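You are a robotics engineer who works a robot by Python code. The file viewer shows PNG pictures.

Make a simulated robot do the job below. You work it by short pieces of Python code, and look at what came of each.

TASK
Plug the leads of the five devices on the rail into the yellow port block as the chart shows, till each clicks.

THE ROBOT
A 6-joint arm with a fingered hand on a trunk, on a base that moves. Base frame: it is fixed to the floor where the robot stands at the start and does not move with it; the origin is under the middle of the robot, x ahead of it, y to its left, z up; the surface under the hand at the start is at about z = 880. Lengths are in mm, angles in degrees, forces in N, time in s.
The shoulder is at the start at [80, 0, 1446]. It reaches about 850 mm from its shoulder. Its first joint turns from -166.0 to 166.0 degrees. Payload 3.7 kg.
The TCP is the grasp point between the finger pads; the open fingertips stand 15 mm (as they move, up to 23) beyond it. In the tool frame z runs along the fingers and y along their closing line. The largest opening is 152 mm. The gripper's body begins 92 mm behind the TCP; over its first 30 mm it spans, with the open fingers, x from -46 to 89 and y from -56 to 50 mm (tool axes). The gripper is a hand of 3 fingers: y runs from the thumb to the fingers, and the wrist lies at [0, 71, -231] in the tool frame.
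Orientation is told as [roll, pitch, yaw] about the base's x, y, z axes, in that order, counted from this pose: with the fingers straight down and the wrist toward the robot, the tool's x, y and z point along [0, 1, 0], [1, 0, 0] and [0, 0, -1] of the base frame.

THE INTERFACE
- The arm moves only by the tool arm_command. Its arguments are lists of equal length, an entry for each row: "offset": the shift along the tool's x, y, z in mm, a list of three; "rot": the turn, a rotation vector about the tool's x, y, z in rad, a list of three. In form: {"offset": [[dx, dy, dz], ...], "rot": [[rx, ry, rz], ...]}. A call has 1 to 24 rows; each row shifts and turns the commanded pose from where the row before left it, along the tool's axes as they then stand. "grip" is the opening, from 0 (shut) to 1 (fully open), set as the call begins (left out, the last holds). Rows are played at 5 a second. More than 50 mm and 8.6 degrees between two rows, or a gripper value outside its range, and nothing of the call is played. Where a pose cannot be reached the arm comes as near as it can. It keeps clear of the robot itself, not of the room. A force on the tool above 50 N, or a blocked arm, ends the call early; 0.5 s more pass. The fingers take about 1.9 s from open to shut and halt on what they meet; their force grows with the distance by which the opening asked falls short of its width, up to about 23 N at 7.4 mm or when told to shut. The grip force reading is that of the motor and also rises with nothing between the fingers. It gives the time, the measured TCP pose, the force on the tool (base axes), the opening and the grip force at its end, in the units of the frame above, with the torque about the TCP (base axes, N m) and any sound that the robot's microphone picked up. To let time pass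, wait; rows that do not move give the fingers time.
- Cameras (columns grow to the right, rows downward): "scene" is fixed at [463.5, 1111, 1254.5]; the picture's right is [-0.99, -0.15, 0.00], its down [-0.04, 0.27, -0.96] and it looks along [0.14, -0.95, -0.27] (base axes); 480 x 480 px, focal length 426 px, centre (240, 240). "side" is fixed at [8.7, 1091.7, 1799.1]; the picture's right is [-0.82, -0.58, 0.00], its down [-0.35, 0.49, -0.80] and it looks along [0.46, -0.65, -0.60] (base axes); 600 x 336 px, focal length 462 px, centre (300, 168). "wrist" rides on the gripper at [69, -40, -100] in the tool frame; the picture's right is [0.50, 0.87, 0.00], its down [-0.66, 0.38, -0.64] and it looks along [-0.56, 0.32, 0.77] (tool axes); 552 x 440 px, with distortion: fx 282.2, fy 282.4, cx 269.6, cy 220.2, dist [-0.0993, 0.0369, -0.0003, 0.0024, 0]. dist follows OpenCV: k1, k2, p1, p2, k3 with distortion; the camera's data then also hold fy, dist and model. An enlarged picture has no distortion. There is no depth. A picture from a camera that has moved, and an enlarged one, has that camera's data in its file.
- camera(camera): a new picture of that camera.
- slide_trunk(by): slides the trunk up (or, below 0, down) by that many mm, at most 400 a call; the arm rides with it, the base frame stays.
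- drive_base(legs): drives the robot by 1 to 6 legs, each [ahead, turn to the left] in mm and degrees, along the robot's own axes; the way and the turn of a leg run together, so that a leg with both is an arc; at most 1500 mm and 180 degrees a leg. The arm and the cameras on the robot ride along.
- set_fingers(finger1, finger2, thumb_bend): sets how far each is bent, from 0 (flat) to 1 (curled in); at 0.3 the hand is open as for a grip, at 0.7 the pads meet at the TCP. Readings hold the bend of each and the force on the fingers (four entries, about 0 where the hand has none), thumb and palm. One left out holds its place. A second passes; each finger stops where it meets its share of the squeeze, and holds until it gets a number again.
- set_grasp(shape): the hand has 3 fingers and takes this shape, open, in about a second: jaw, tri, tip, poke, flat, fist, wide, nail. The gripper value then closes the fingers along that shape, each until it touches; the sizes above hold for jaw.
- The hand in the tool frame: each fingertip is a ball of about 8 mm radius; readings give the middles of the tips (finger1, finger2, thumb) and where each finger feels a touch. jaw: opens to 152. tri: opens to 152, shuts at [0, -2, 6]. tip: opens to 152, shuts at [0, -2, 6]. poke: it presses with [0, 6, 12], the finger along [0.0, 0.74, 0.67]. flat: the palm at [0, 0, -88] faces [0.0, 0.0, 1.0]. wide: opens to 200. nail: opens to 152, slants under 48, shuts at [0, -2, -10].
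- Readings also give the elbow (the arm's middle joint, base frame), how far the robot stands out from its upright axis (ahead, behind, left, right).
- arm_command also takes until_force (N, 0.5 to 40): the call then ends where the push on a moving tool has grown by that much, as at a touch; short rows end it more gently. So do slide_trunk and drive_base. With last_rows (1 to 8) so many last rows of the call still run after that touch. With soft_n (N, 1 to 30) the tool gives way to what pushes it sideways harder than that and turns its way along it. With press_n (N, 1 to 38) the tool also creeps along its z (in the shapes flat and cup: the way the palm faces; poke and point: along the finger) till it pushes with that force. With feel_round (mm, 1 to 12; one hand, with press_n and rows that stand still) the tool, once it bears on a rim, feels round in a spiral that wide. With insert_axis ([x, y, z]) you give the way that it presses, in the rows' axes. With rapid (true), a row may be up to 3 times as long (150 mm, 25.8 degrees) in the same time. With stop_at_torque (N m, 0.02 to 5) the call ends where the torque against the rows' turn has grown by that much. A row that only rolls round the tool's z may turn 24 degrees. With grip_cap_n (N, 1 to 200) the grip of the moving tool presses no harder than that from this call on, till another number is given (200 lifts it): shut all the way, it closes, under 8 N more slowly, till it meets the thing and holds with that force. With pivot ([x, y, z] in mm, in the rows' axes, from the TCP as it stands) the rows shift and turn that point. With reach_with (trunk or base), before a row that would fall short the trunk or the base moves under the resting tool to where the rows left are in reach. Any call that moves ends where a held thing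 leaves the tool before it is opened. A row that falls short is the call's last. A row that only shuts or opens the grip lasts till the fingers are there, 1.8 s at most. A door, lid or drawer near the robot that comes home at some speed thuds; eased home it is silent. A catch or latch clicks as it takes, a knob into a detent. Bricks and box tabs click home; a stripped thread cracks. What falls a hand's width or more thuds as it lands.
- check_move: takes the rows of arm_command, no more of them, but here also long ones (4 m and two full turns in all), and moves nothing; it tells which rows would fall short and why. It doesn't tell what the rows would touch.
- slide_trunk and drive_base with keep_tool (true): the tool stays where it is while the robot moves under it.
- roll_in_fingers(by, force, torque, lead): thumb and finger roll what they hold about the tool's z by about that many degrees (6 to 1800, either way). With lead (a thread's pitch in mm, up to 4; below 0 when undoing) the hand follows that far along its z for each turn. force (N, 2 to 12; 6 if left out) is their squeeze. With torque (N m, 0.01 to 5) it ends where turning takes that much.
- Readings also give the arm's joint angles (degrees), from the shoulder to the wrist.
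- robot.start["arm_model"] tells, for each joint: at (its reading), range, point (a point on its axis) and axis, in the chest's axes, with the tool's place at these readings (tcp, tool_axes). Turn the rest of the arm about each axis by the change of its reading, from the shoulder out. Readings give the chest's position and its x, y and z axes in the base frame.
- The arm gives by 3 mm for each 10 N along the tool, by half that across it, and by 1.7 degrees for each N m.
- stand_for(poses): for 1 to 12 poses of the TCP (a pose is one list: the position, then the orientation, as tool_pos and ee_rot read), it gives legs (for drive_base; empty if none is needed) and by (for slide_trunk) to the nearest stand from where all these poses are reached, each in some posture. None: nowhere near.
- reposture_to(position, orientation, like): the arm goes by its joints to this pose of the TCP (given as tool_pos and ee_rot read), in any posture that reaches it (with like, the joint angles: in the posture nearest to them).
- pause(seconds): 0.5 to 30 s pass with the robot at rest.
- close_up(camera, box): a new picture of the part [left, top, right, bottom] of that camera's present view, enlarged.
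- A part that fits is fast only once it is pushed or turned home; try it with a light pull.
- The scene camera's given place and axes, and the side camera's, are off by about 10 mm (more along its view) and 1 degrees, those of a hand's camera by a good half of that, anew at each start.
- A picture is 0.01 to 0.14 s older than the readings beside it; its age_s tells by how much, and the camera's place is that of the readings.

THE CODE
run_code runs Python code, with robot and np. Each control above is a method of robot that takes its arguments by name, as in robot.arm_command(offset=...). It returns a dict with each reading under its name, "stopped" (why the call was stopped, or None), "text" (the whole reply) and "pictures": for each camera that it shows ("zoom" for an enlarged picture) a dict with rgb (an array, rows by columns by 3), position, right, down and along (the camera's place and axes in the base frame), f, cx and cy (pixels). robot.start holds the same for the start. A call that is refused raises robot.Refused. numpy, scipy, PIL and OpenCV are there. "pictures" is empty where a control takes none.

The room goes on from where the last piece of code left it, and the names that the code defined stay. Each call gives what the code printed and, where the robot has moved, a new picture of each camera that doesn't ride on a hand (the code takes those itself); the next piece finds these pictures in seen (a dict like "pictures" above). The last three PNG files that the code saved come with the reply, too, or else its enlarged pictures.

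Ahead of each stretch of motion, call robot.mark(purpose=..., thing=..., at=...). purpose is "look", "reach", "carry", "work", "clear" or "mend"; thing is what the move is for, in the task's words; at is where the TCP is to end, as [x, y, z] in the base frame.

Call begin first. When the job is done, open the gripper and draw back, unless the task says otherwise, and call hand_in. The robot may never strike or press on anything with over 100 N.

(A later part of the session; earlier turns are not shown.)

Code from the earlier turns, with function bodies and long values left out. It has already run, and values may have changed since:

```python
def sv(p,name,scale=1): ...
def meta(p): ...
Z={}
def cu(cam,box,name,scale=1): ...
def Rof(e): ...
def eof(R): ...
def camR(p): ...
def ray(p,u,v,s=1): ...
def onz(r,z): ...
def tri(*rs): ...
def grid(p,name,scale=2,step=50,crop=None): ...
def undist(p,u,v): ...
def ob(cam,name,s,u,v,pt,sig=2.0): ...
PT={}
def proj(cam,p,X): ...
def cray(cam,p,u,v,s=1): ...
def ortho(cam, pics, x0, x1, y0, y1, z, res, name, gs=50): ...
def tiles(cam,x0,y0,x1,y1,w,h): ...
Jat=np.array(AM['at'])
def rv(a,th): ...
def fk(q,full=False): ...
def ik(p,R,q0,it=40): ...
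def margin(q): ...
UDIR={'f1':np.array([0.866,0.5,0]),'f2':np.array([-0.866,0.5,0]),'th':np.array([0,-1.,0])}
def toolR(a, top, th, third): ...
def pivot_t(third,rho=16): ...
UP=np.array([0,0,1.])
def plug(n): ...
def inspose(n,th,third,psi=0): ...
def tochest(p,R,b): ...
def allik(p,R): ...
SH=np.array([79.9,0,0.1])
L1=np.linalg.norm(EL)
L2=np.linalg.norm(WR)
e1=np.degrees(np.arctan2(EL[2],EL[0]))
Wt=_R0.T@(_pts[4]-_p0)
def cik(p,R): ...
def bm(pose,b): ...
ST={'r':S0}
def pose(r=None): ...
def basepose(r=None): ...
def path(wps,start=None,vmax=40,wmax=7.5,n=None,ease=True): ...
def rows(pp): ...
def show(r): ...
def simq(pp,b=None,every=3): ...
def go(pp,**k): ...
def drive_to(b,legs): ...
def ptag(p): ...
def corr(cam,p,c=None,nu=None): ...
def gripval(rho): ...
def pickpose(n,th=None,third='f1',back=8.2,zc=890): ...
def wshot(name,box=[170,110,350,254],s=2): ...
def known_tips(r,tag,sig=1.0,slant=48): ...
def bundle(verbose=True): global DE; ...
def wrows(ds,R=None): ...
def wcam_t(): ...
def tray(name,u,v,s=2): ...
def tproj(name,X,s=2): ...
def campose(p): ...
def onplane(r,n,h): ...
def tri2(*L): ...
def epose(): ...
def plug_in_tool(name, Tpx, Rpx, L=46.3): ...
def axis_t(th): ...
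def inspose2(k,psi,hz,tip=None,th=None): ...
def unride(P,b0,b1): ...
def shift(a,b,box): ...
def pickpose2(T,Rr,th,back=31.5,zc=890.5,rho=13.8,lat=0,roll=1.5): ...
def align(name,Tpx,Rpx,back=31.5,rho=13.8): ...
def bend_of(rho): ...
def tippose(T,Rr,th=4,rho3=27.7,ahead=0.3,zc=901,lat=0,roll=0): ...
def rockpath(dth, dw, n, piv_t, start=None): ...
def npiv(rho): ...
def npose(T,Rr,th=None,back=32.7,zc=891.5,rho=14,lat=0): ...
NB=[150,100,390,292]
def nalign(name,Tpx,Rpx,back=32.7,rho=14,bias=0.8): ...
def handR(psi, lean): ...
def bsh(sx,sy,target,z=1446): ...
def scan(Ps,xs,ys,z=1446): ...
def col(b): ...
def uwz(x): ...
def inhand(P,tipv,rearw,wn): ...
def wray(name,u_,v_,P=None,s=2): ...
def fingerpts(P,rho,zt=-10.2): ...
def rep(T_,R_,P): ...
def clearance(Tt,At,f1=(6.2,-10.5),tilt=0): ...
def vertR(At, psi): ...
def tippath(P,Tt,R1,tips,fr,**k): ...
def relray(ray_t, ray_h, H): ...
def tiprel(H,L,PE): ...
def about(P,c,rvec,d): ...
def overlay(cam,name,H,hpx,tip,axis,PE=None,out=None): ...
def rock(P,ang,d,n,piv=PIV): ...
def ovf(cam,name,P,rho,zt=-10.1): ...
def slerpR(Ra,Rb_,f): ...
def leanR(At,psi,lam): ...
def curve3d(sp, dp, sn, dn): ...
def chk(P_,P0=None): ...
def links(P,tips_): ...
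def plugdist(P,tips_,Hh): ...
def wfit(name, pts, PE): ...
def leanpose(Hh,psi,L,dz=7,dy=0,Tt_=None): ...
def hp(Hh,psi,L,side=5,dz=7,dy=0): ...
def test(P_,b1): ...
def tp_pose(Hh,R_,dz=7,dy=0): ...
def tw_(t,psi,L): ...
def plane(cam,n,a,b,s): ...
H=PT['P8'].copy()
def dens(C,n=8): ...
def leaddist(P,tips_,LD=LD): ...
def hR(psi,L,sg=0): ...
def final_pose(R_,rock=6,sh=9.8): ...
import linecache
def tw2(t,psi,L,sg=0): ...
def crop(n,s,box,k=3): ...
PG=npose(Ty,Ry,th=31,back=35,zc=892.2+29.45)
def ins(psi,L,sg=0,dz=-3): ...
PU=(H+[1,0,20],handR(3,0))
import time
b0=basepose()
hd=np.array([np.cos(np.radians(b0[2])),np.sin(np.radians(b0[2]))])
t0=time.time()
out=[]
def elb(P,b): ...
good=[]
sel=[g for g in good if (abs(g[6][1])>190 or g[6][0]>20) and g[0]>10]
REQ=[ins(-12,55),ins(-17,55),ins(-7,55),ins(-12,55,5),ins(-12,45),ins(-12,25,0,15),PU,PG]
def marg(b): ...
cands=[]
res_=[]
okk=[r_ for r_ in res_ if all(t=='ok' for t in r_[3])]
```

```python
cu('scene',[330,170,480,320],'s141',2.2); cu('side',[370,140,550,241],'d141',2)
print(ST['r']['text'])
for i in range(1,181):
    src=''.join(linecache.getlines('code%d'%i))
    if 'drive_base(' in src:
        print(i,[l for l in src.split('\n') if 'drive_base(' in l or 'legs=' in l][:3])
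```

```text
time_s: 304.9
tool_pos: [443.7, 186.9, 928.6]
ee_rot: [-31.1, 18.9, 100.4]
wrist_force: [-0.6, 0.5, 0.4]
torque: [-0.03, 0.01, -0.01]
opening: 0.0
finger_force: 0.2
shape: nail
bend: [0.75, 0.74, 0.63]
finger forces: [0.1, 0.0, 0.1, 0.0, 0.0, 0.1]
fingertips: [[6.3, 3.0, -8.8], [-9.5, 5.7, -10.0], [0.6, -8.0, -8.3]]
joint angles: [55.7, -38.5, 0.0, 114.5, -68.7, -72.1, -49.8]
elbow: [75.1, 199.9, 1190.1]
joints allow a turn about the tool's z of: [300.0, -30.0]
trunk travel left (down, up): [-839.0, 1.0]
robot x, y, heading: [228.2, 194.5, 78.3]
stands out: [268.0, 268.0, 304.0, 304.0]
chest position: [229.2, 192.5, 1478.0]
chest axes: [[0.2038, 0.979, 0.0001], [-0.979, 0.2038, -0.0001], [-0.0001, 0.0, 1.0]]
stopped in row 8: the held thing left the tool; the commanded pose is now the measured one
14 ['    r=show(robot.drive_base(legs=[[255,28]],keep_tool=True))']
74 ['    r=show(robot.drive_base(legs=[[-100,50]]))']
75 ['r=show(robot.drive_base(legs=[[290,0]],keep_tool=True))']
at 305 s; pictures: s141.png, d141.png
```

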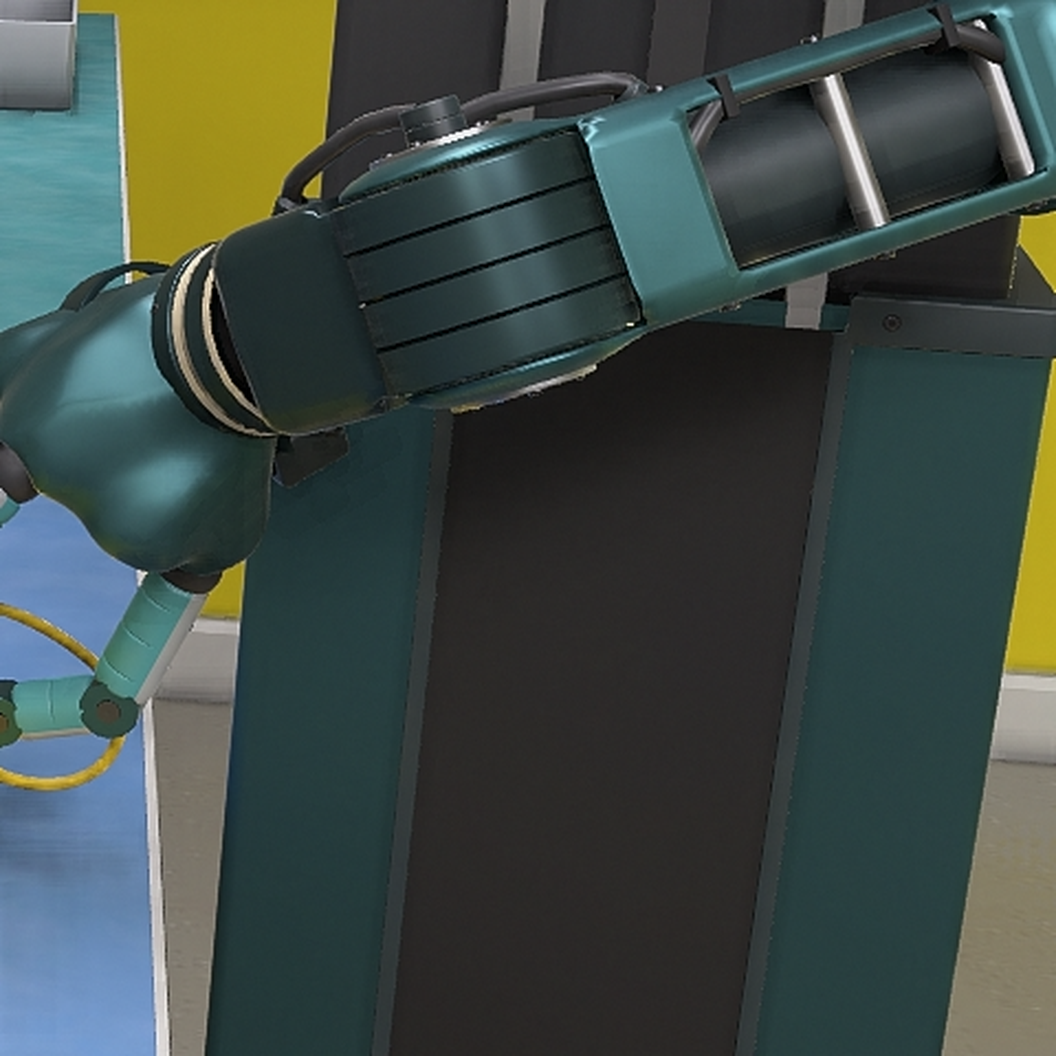

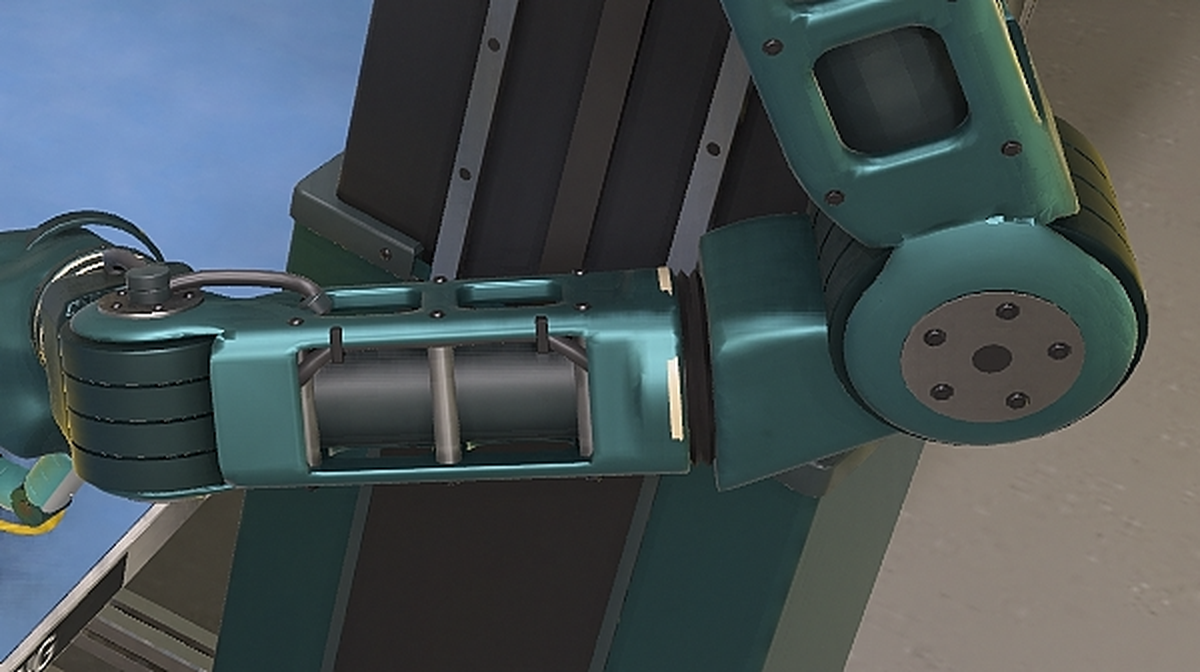

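```python
curve3d([(652,520),(645,495),(620,478),(585,477),(545,489),(500,513),(460,545),(420,585),(380,620),(330,650),(290,668)],[(655,362),(648,325),(632,298),(603,284),(565,283),(535,293),(480,308),(430,327),(395,345),(360,390),(325,435)],'s140','d140')
print()
curve3d([(600,593),(540,592),(470,591),(400,590),(300,590),(200,591),(150,600),(125,628)],[(688,347),(640,329),(580,306),(520,283),(450,267),(390,257),(335,250),(300,265),(292,295)],'s140','d140')
tipsO=[UDIR[k]*19-UP*9.7 for k in ('f1','f2','th')]
print({k:np.round(v).tolist() for k,v in links(PG,tipsO).items()}, plugdist(PG,tipsO,PT['P3']),leaddist(PG,tipsO))
```

```text
(652, 520) [array([497., 221., 957.])]
(645, 495) [array([499., 222., 965.])]
(620, 478) [array([507., 217., 969.])]
(585, 477) [array([518., 213., 967.])]
(545, 489) [array([531., 211., 962.])]
(500, 513) [array([545., 204., 951.])]
(460, 545) [array([558., 196., 937.]), array([542., 362., 996.])]
(420, 585) [array([573., 179., 916.]), array([555., 343., 977.])]
(380, 620) [array([588., 167., 899.]), array([568., 320., 957.])]
(330, 650) [array([604., 173., 890.]), array([589., 277., 931.])]
(290, 668) [array([612., 209., 897.]), array([607., 236., 908.])]

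(600, 593) [array([514., 172., 914.])]
(540, 592) [array([534., 173., 914.])]
(470, 591) [array([557., 174., 913.])]
(400, 590) [array([580., 174., 913.])]
(300, 590) [array([612., 185., 915.])]
(200, 591) [array([642., 202., 919.])]
(150, 600) [array([657., 209., 918.]), array([652., 237., 928.])]
(125, 628) [array([670., 193., 901.]), array([663., 221., 912.])]
{'f1': [[471.0, 174.0, 935.0], [456.0, 173.0, 948.0], [456.0, 173.0, 980.0], [489.0, 174.0, 1015.0]], 'f2': [[495.0, 191.0, 920.0], [505.0, 208.0, 918.0], [525.0, 223.0, 937.0], [546.0, 215.0, 980.0]], 'th': [[496.0, 158.0, 920.0], [507.0, 141.0, 918.0], [529.0, 128.0, 937.0], [548.0, 137.0, 980.0]]} {'f1': np.float64(38.3), 'f2': np.float64(2.7), 'th': np.float64(49.2)} {'f1': (19, 1), 'f2': (41, -20), 'th': (35, -2)}
at 305 s; pictures: none, as the robot has not moved
```

```python
ENC=dens(np.array([(494,223,948),(497,221,957),(499,222,965),(507,217,969),(518,213,967),(531,211,962),(545,204,951),(558,196,937),(573,179,916),(588,167,899)],float))
tipsC=np.array(ST['r']['fingertips'])
PHV=(PG[0]+[-3,-25,45],PG[1])
wps=[(np.array([447,185,952.]),hR(-14.5,29,1)),(np.array([458,173,972.]),hR(-10,6,0)),PHV]
PC=pose()
pp=path(wps,start=PC,vmax=14,wmax=6); t=robot.check_move(**rows(pp))['text']; print(len(pp),t[:100]); simq(pp)
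for i,P in enumerate(pp): print(i,P[0].round(),leaddist(P,tipsC),min(v[0] for v in leaddist(P,tipsC,ENC).values()),min(plugdist(P,tipsC,PT['P3']).values()))
legs=[(0,-47),(-97,0),(0,61)]
for k in range(3):
    for f_ in (0.5,1):
        b=drive_to(b0,legs[:k]+[(legs[k][0]*f_,legs[k][1]*f_)]); m,q=bm(PHV,b); print(np.round(b),round(m),q.round(),test(PHV,b))
for db in ((0,0,0,0),(8,8,-3,0),(8,-8,-3,0),(-8,-8,3,0)):
    b1=np.array(b)+db; print([test(P,b1) for P in REQ])
```

```text
17 every row is in reach
fingertips at the last pose, as now bent (base frame): [[477.0, 148.0, 972.0],
    0 [443.7 186.9 928.6] 28 [ 56 -38 115 -68 -72 -50]
    3 [447.34 184.75 953.19] 22 [ 70 -37 125 -57 -66 -74]
    6 [454.24 177.37 969.37] 16 [  85  -28  131  -38  -74 -110]
    9 [461.92 168.64 971.92] 20 [  88  -16  127  -34  -89 -129]
    12 [470.06 159.5  969.89] 17 [  89   -5  117  -34  -98 -141]
    15 [478.19 150.27 963.06] 13 [  89    4  103  -35 -102 -150]
    16 [479.39 148.89 961.51] 12 [  89    5  101  -36 -103 -151]
0 [444. 187. 929.] {'f1': (3, 3), 'f2': (5, 12), 'th': (0, 7)} 28 25.1
1 [444. 187. 934.] {'f1': (4, 2), 'f2': (9, 15), 'th': (3, 9)} 28 25.3
2 [446. 186. 944.] {'f1': (6, 4), 'f2': (17, 22), 'th': (9, 16)} 28 26.6
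3 [447. 185. 953.] {'f1': (9, 8), 'f2': (24, 27), 'th': (17, 21)} 28 28.8
4 [449. 183. 960.] {'f1': (12, 10), 'f2': (30, 31), 'th': (22, 27)} 28 31.0
5 [452. 180. 965.] {'f1': (15, 18), 'f2': (35, 34), 'th': (26, 30)} 28 33.4
6 [454. 177. 969.] {'f1': (20, 25), 'f2': (40, 36), 'th': (30, 32)} 28 35.5
7 [457. 174. 972.] {'f1': (24, 30), 'f2': (43, 37), 'th': (32, 34)} 28 36.4
8 [459. 172. 972.] {'f1': (26, 33), 'f2': (44, 36), 'th': (33, 34)} 27 35.8
9 [462. 169. 972.] {'f1': (28, 36), 'f2': (44, 35), 'th': (34, 35)} 24 35.2
10 [465. 166. 972.] {'f1': (31, 39), 'f2': (44, 34), 'th': (35, 36)} 22 34.9
11 [467. 163. 971.] {'f1': (32, 39), 'f2': (45, 35), 'th': (36, 36)} 20 34.7
12 [470. 160. 970.] {'f1': (33, 39), 'f2': (45, 34), 'th': (36, 36)} 18 34.6
13 [473. 156. 968.] {'f1': (34, 39), 'f2': (44, 33), 'th': (36, 35)} 16 34.3
14 [476. 153. 966.] {'f1': (35, 37), 'f2': (43, 31), 'th': (35, 35)} 14 33.9
15 [478. 150. 963.] {'f1': (34, 35), 'f2': (42, 31), 'th': (34, 33)} 11 33.5
16 [479. 149. 962.] {'f1': (34, 34), 'f2': (41, 29), 'th': (33, 31)} 10 33.4
[ 229.  192.   55. 1478.] 11 [  64.   -0.  107.  -36. -104. -150.] (11, 63, 0, 'ok')
[ 229.  192.   31. 1478.] 8 [  36.   -4.  111.  -36. -107. -147.] (8, 35, -4, 'BODY')
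[ 188.  167.   31. 1478.] 6 [  31.    2.  104.  -36. -109. -142.] (6, 30, 2, 'BODY')
[ 146.  142.   31. 1478.] 5 [  27.    9.   95.  -36. -110. -138.] (5, 26, 9, 'BODY')
[ 146.  142.   62. 1478.] 9 [  62.   14.   88.  -36. -106. -140.] (9, 61, 14, 'ok')
[ 146.  142.   92. 1478.] 13 [  94.   22.   77.  -35. -102. -139.] (13, 93, 21, 'ok')
[(42, 63, -23, 'ok'), (34, 60, -20, 'ok'), (41, 69, -25, 'ok'), (38, 60, -21, 'ok'), (44, 69, -22, 'ok'), (35, 79, -14, 'ok'), (32, 87, -4, 'ok'), (20, 90, 23, 'ok')]
[(41, 61, -25, 'ok'), (34, 57, -22, 'ok'), (38, 67, -27, 'ok'), (38, 57, -23, 'ok'), (42, 68, -24, 'ok'), (33, 78, -16, 'ok'), (33, 85, -6, 'ok'), (19, 88, 20, 'ok')]
[(37, 55, -24, 'ok'), (29, 52, -21, 'ok'), (40, 59, -26, 'ok'), (33, 52, -22, 'ok'), (42, 62, -23, 'ok'), (34, 74, -16, 'ok'), (31, 82, -6, 'ok'), (18, 85, 20, 'ok')]
[(42, 66, -20, 'ok'), (34, 63, -18, 'ok'), (43, 70, -23, 'ok'), (38, 63, -19, 'ok'), (46, 71, -19, 'ok'), (37, 81, -12, 'ok'), (31, 88, -2, 'ok'), (21, 92, 25, 'ok')]
at 305 s; pictures: scene, side
```

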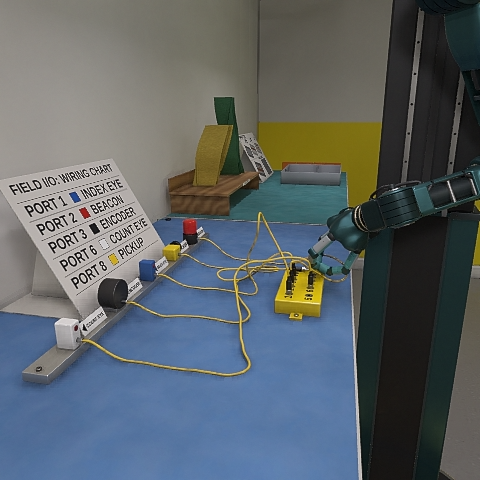

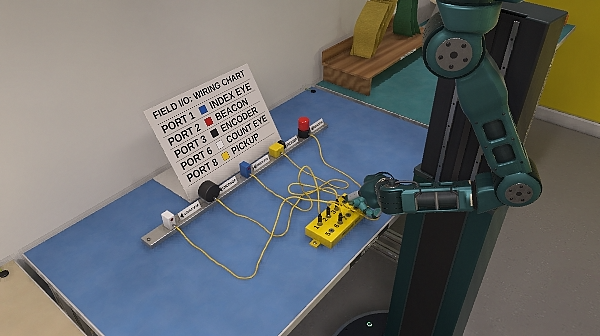

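```python
seq=[PC,pp[4],pp[8],pp[12],PHV]
for k in range(3):
    for f_ in (0.33,0.66,1):
        b=drive_to(b0,legs[:k]+[(legs[k][0]*f_,legs[k][1]*f_)]); seq.append(unride(PHV,b0,b))
print(robot.check_move(**rows(seq))['text'][:900])
PH2=(PG[0]+[-6,-25,45],handR(-2,-22))
seq=[PC,pp[4],pp[8],PH2]
for k in range(3):
    for f_ in (0.33,0.66,1):
        b=drive_to(b0,legs[:k]+[(legs[k][0]*f_,legs[k][1]*f_)]); seq.append(unride(PH2,b0,b))
print(robot.check_move(**rows(seq))['text'][:900])
```

```text
every row is in reach
fingertips at the last pose, as now bent (base frame): [[552.0, 118.0, 973.0], [562.0, 123.0, 967.0], [558.0, 110.0, 966.0]]
every row is in reach
fingertips at the last pose, as now bent (base frame): [[547.0, 119.0, 972.0], [559.0, 123.0, 967.0], [554.0, 110.0, 966.0]]
at 305 s; pictures: scene, side
```

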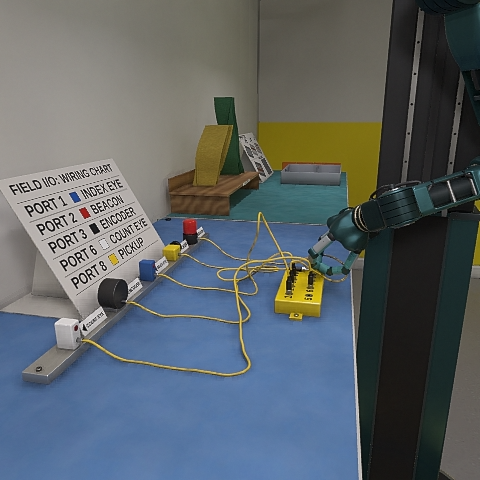

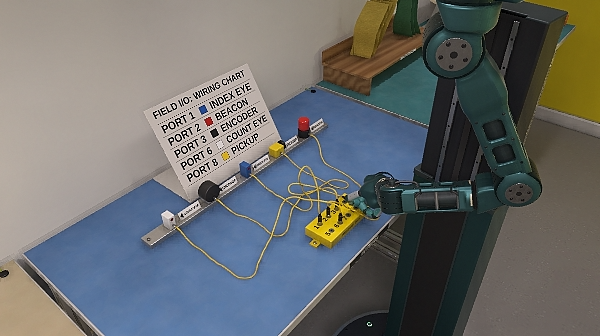

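```python
PH2=(PG[0]+[-8,-25,50],handR(-2,-22))
wps=[(np.array([447,185,952.]),hR(-14.5,29,1)),(np.array([457,173,970.]),hR(-10,7,0)),PH2]
pp=path(wps,start=PC,vmax=14,wmax=6); t=robot.check_move(**rows(pp))['text']; print(len(pp),t[:60])
print([min(v[0] for v in leaddist(P,tipsC,ENC).values()) for P in pp])
if t.startswith('every'):
    robot.mark(purpose='mend',thing="pickup's plug, fallen on the port block",at=PH2[0].round().tolist())
    r=go(pp,until_force=None) if False else go(pp)
    PC=pp[-1]; PE=epose(); print(PE[0],PC[0])
    cu('scene',[240,220,350,310],'s142',2.2); cu('side',[310,170,390,225],'d142',2); wshot('w142z',[100,40,460,330])
```

```text
15 every row is in reach
fingertips at the last pose, as now be
[28, 28, 28, 28, 28, 28, 28, 28, 26, 24, 23, 22, 21, 20, 20]
t 308.4 pos [473.2, 149.3, 964.3] rot [19.4, -10.7, 116.3] F [-0.1, -0.3, 0.1] T [0.0, 0.0, -0.01] stopped: None
  open 0.0 bend [0.75, 0.75, 0.87] ff [0.0, 0.0, 0.0, 0.0, 0.0, 0.0] tips [[6.3, 3.0, -8.8], [-7.3, 4.0, -8.5], [0.1, -7.0, -9.1]] q [90.6, -0.5, 0.0, 110.5, -33.8, -100.2, -146.3] base [228.2, 194.5, 78.3] 1477.3
  >> joints allow a turn about the tool's z of: [30.0, -20.0]
[473.59 149.02 965.28] [474.39 148.89 966.51]
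at 308 s; pictures: scene, side, s142.png, d142.png, w142z.png
```

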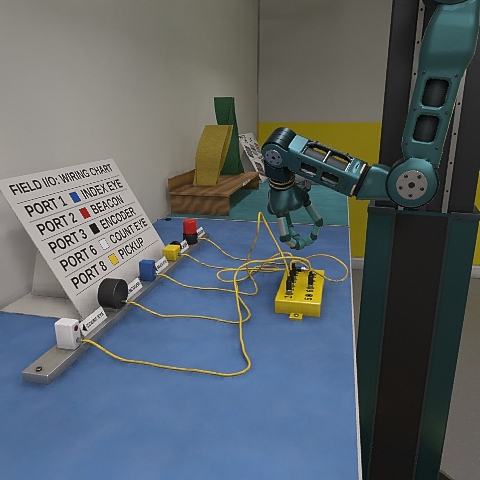

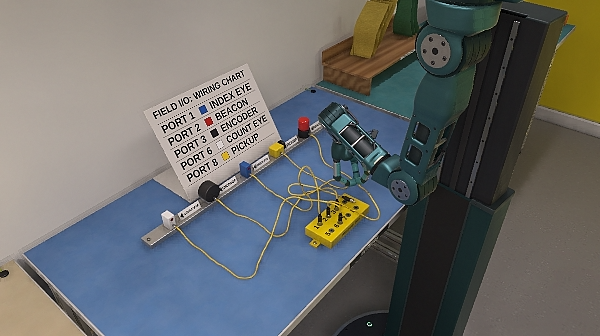

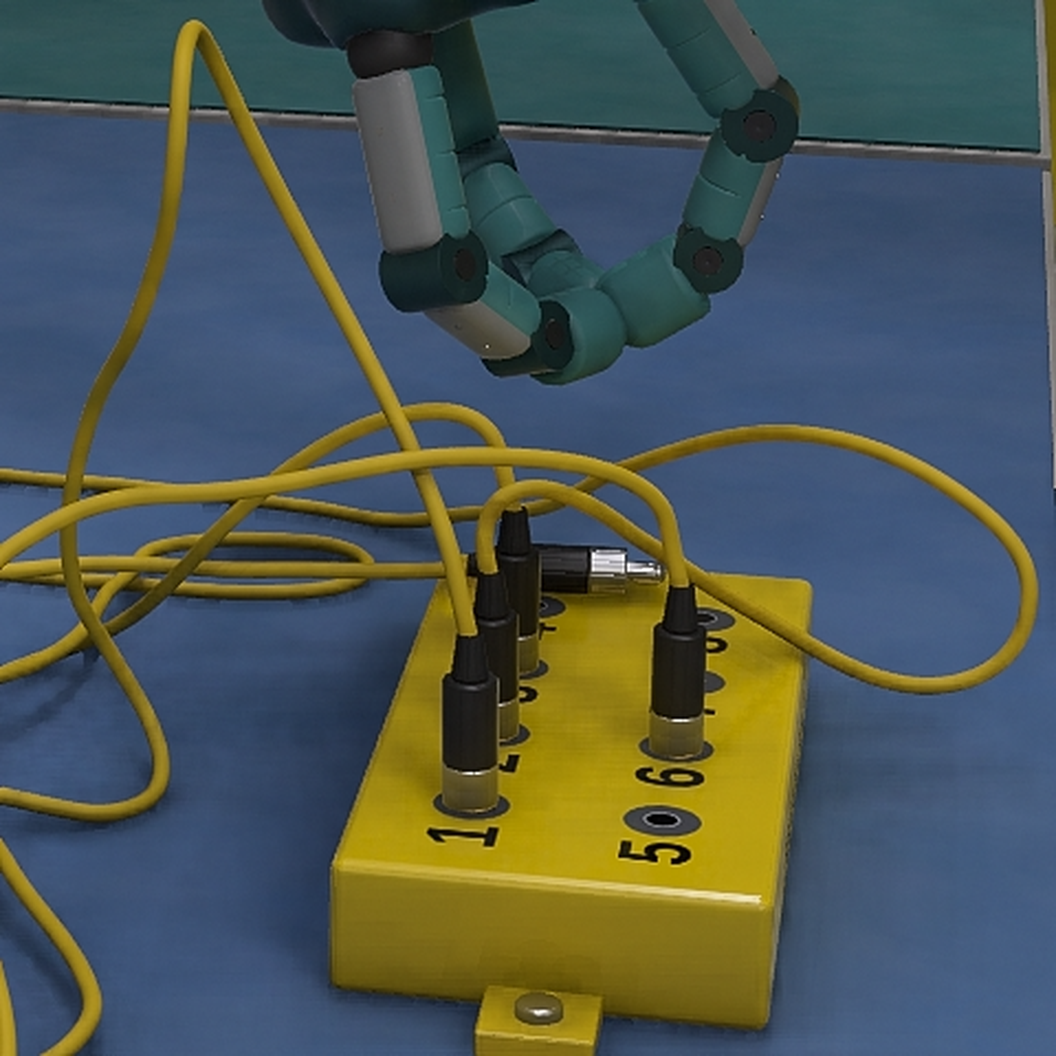

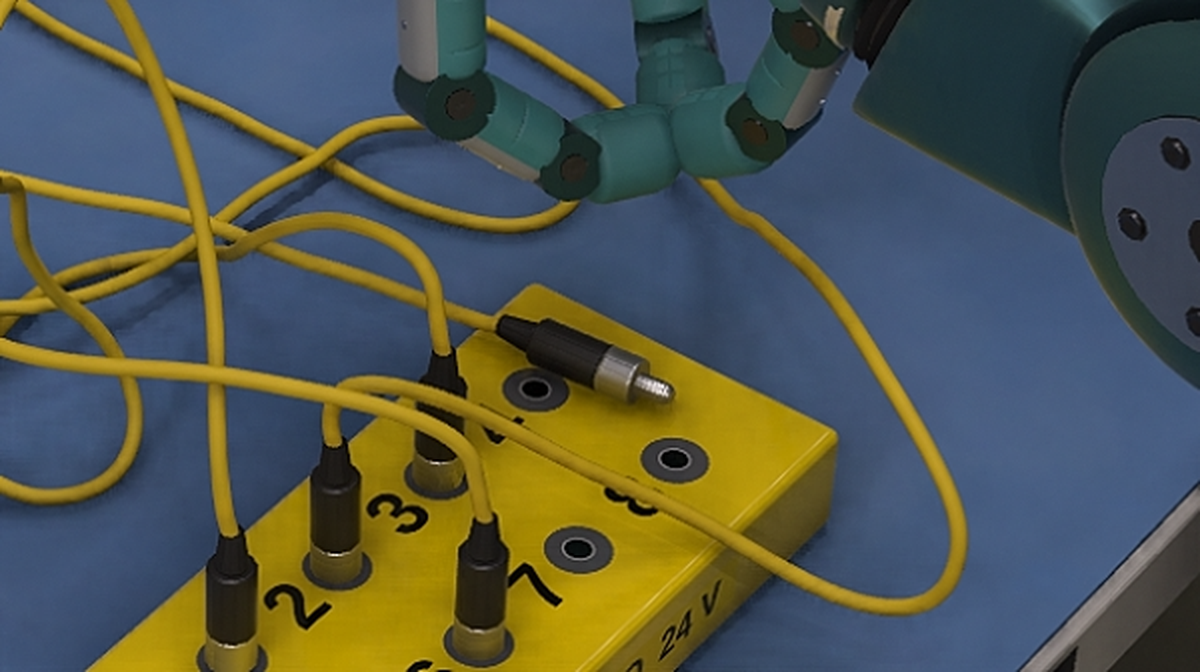

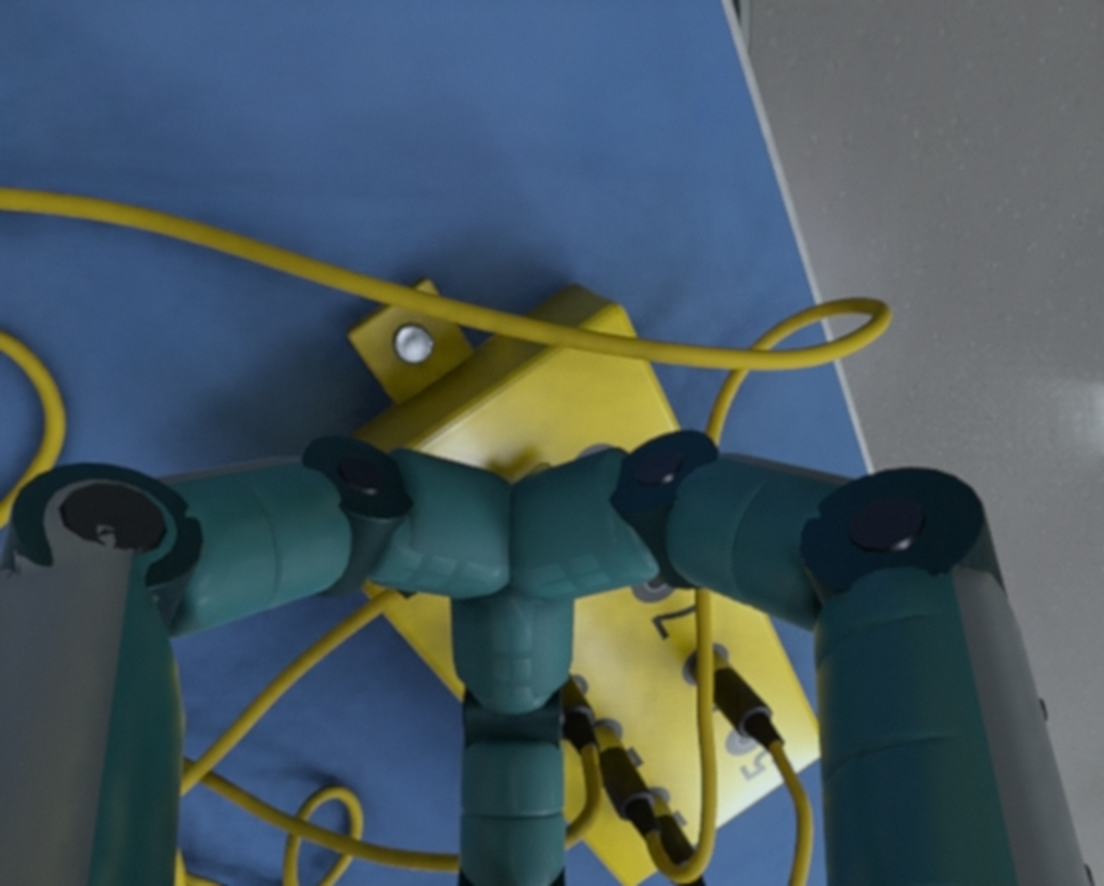

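```python
cu('side',[338,190,362,206],'d142b',2); cu('scene',[284,254,316,286],'s142b',2.2)
r=show(robot.drive_base(legs=[[0,-47],[-97,0],[0,61]],keep_tool=True))
b0=basepose(); PE=epose(); PC=pose(); print(b0,PE[0],PC[0],eof(PC[1]))
print([test(P,b0) for P in REQ])
sv(Z['d142b'],'d142b.png',2); sv(Z['s142b'],'s142b.png',2.2); cu('side',[310,170,390,225],'d143',2)
```

```text
t 326.5 pos [473.0, 144.6, 966.0] rot [19.2, -10.8, 115.4] F [0.8, 0.3, -0.9] T [-0.02, 0.04, 0.03] stopped: None
  open 0.0 bend [0.75, 0.75, 0.87] ff [0.0, 0.0, 0.0, 0.0, 0.1, 0.1] tips [[6.3, 3.0, -8.8], [-7.3, 4.0, -8.5], [0.1, -7.0, -9.1]] q [93.9, 15.2, 0.0, 89.9, -34.7, -101.8, -135.4] base [148.6, 140.4, 90.9] 1478.4
(146.9, 142.3, 90.9, 1478.4) [473.39 145.12 966.4 ] [473.  144.6 966. ] [ 19.2 -10.8 115.4]
[(42, 62, -23, 'ok'), (34, 58, -21, 'ok'), (40, 67, -25, 'ok'), (37, 58, -21, 'ok'), (43, 68, -22, 'ok'), (35, 78, -14, 'ok'), (32, 85, -4, 'ok'), (20, 88, 22, 'ok')]
at 326 s; pictures: scene, side, d142b.png, s142b.png, d143.png
```

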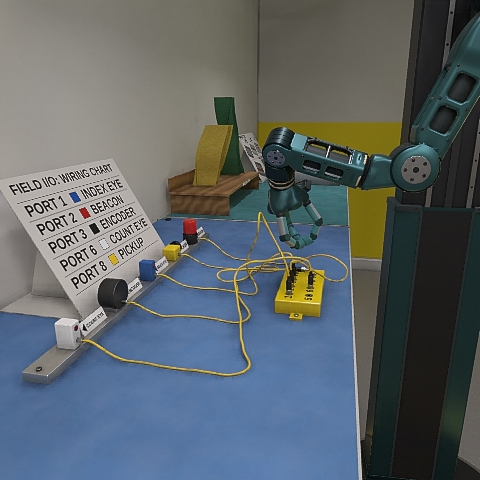

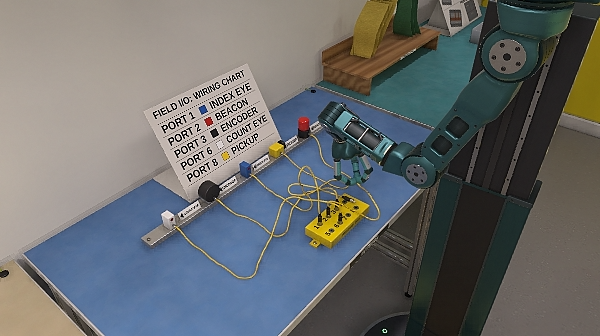

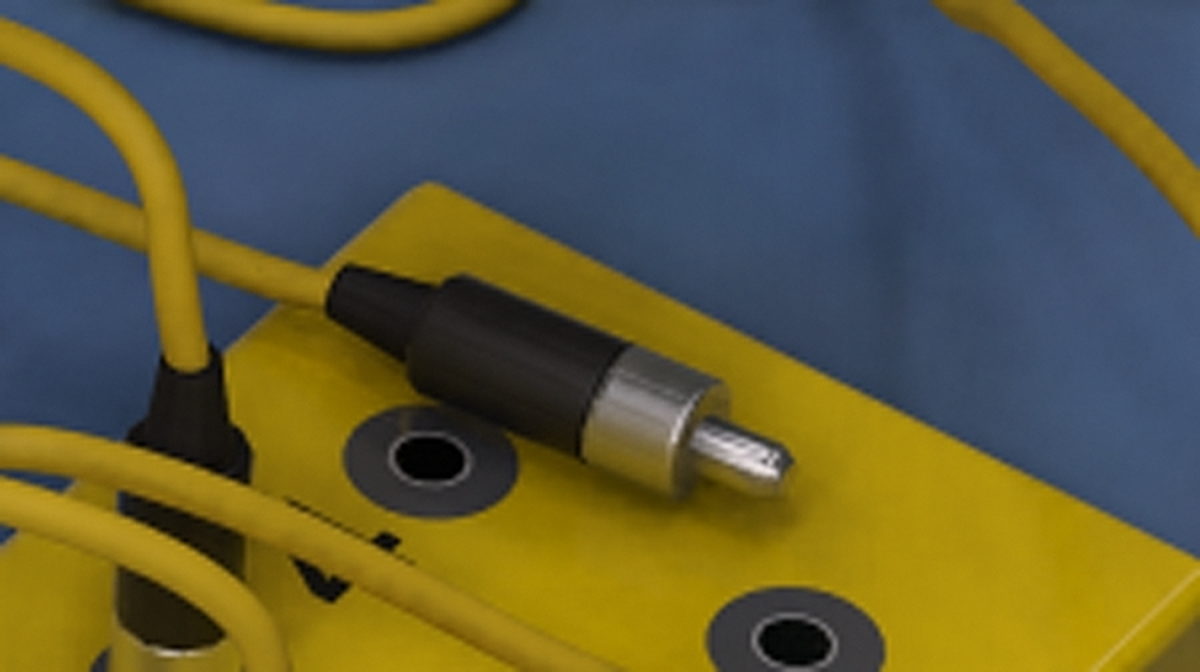

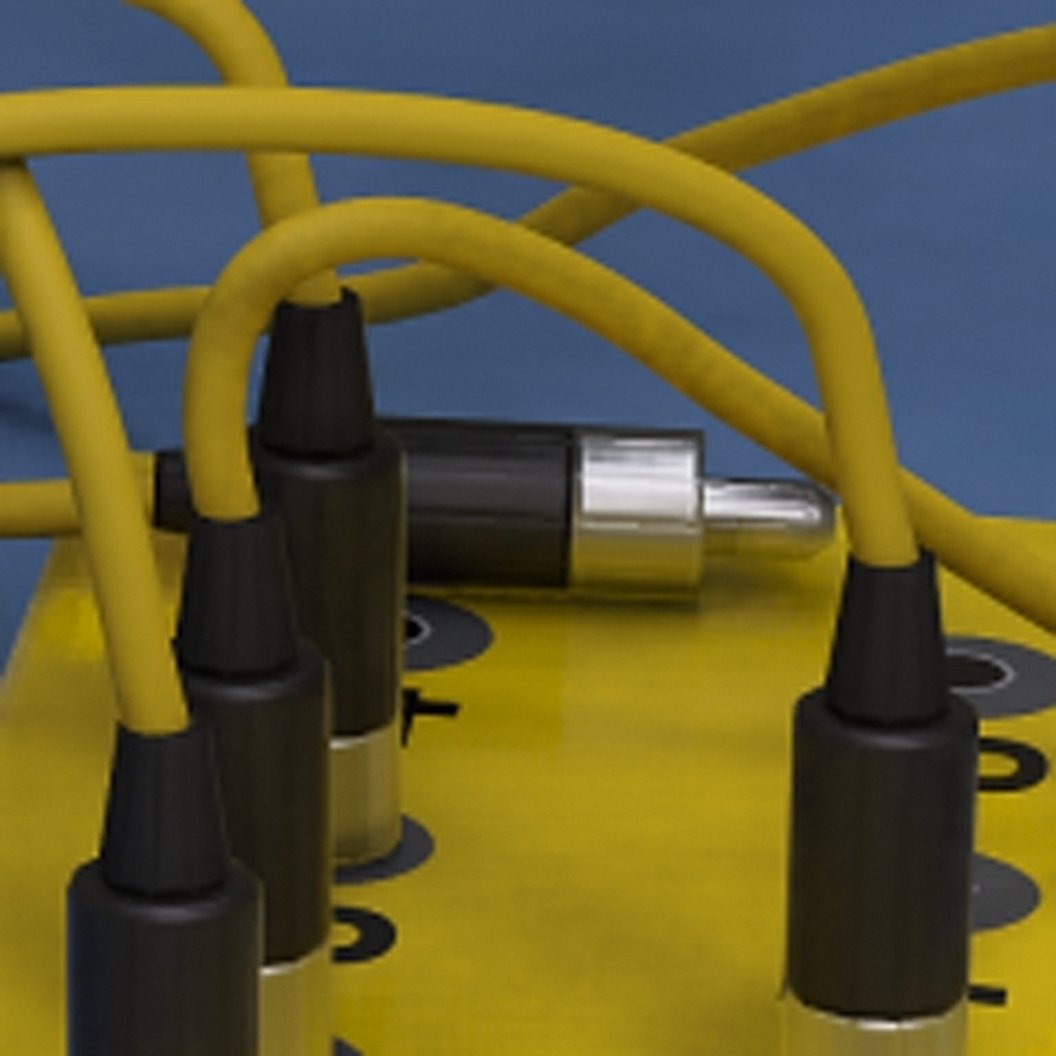

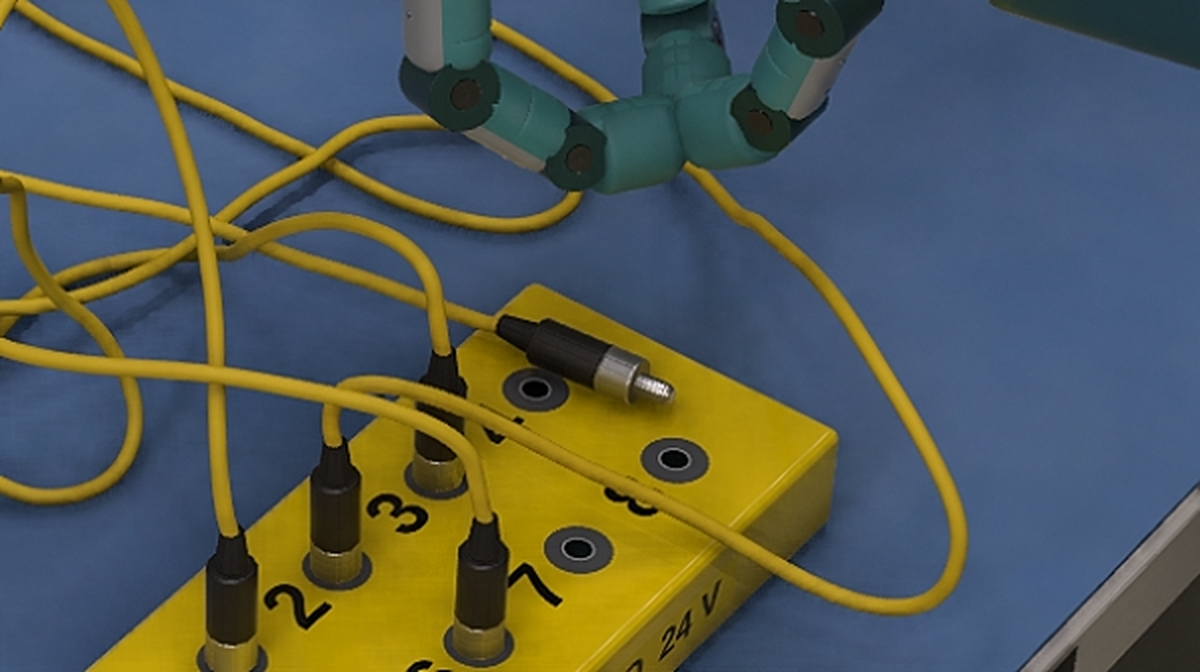

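```python
e4=PT['P4']-onz(cray('side',Z['d142b'],431,459,2),910.45); e8=PT['P8']-onz(cray('side',Z['d142b'],795,640,2),910.45); print(e4,e8)
Ty,r1=tri2(('scene','s142b',838,519,2.2),('side','d142b',786,474,2)); Ry,r2=tri2(('scene','s142b',156,490,2.2),('side','d142b',343,293,2)); print(Ty,Ry,r1,r2)
Ty2=onz(cray('side',Z['d142b'],786,474,2),916.3)+e8; Ry2=onz(cray('side',Z['d142b'],343,293,2),916.6)+e4; print(Ty2,Ry2,np.linalg.norm(Ty2-Ry2))
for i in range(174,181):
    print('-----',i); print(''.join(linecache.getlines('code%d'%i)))
```

```text
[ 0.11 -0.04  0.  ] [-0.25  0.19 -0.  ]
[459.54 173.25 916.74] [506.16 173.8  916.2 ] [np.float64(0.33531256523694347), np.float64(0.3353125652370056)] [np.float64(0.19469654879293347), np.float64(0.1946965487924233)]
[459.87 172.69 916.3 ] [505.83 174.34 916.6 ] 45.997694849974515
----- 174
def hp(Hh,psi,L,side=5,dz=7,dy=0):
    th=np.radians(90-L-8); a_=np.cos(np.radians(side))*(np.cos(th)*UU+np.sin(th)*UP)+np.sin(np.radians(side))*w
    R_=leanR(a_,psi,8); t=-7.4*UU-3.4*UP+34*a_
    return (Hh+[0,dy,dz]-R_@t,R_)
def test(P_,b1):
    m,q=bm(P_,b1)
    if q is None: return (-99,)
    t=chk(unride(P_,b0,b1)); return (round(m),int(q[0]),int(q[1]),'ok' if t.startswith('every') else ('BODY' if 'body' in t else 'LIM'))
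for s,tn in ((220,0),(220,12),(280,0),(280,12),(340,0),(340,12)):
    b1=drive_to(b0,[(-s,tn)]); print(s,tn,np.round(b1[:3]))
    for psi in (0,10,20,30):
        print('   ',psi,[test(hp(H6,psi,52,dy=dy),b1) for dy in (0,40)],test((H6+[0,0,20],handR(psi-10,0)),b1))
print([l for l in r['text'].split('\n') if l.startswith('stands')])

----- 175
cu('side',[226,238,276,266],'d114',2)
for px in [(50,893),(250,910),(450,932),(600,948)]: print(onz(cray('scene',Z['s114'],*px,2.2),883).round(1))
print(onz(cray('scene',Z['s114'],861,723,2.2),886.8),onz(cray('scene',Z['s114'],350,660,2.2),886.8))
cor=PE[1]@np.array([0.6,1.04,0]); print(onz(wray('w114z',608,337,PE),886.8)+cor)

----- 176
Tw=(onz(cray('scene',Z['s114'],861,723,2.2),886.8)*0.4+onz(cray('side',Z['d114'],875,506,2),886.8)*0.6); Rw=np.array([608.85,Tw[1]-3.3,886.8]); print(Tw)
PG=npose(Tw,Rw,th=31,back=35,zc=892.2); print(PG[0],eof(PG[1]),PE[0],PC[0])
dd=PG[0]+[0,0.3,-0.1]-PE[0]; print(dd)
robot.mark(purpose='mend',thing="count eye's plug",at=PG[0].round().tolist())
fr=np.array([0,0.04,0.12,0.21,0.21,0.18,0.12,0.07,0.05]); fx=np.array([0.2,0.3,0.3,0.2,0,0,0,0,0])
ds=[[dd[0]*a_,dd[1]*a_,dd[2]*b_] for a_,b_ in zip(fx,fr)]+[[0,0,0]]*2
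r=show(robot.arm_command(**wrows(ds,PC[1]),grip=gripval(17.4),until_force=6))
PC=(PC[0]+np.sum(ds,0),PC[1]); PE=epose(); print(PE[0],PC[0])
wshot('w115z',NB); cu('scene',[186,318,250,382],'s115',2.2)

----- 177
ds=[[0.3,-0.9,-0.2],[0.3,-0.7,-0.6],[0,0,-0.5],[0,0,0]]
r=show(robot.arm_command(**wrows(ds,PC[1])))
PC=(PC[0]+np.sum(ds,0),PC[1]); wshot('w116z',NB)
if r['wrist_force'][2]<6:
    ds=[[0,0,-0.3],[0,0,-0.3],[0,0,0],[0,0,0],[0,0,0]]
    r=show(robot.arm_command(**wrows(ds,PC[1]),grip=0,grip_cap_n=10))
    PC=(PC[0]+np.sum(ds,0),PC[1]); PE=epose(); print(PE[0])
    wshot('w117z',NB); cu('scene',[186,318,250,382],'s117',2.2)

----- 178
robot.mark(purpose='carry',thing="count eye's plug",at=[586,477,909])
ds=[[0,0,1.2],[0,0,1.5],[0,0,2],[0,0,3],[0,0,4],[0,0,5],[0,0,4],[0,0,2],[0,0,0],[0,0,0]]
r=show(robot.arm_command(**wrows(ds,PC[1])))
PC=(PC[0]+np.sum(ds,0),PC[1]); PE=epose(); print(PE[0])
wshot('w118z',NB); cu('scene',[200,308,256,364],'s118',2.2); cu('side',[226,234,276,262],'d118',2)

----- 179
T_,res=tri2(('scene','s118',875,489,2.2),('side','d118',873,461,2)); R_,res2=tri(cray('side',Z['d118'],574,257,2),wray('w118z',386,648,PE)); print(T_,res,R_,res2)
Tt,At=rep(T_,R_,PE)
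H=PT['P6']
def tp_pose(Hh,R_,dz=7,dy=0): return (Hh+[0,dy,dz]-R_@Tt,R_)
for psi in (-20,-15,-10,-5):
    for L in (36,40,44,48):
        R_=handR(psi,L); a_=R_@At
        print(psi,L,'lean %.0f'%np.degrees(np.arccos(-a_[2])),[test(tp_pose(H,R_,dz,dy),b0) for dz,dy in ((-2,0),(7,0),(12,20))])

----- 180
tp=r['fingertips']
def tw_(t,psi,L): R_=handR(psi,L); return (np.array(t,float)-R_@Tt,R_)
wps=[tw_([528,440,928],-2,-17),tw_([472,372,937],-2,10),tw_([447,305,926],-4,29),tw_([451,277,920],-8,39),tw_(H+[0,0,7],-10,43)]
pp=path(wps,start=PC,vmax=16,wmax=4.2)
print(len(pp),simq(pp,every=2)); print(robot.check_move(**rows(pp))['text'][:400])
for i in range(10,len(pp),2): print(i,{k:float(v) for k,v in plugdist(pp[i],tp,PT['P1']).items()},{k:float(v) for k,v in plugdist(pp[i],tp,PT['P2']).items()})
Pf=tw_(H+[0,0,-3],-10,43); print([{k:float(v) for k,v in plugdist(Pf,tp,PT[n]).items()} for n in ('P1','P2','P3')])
at 326 s; pictures: none, as the robot has not moved
```

```python
Ty=np.array([459.5,172.9,916.3]); Ry=np.array([506.1,174.1,916.3])
PG=npose(Ty,Ry,th=31,back=35,zc=892.2+29.45); print(PG[0],eof(PG[1]))
tipsO=[UDIR[k]*18-UP*9.7 for k in ('f1','f2','th')]
wps=[(PG[0]+[-4,-25,33],slerpR(PC[1],PG[1],0.7)),(PG[0]+[-1.5,-17,20],PG[1]),(PG[0]+[0,0,18],PG[1])]
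pp=path(wps,start=PC,vmax=8,wmax=4); t=robot.check_move(**rows(pp))['text']; print(len(pp),t[:60])
for P in pp: print(P[0].round(),leaddist(P,tipsO,ENC)['f2'],plugdist(P,tipsO,PT['P3'])['f2'],np.round(links(P,tipsO)['f2'][2]))
if t.startswith('every'):
    robot.mark(purpose='mend',thing="pickup's plug, fallen on the port block",at=PG[0].round().tolist())
    r=go(pp+[pp[-1]],grip=gripval(18)); PC=pp[-1]; PE=epose(); print(PE[0],PC[0])
    wshot('w144z',NB); cu('scene',[268,236,324,292],'s144',2.2); cu('side',[322,184,372,212],'d144',2)
```

```text
[483.24 173.51 916.51] [ 27.49 -14.92 117.81]
10 every row is in reach
fingertips at the last pose, as now be
[473. 145. 966.] (22, 22) 38.5 [516. 190. 994.]
[474. 145. 963.] (19, 18) 36.7 [517. 191. 990.]
[476. 146. 958.] (14, 14) 33.2 [520. 193. 984.]
[479. 148. 952.] (8, 9) 29.0 [522. 195. 976.]
[480. 150. 946.] (2, 3) 25.1 [524. 198. 968.]
[481. 153. 939.] (-2, -2) 20.8 [525. 202. 960.]
[482. 158. 936.] (-7, -1) 16.5 [525. 207. 957.]
[483. 164. 935.] (-10, 1) 11.6 [526. 213. 956.]
[483. 170. 935.] (-6, 1) 6.8 [527. 219. 956.]
[483. 174. 935.] (-3, 1) 4.3 [527. 222. 955.]
t 328.5 pos [482.9, 173.5, 935.1] rot [27.6, -14.8, 117.8] F [-0.4, -0.9, -0.4] T [0.03, 0.0, 0.02] stopped: None
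  open 20.4 bend [0.71, 0.71, 0.57] ff [0.0, 0.0, 0.0, 0.1, 0.1, 0.0] tips [[16.2, 9.0, -10.0], [-17.0, 9.9, -9.6], [0.3, -18.1, -9.9]] q [89.0, 22.5, 0.0, 69.5, -34.5, -98.7, -132.2] base [148.6, 140.4, 90.8] 1478.4
  >> joints allow a turn about the tool's z of: [60.0, -40.0]
[483.11 173.49 935.02] [483.24 173.51 934.51]
at 329 s; pictures: scene, side, w144z.png, s144.png, d144.png
```

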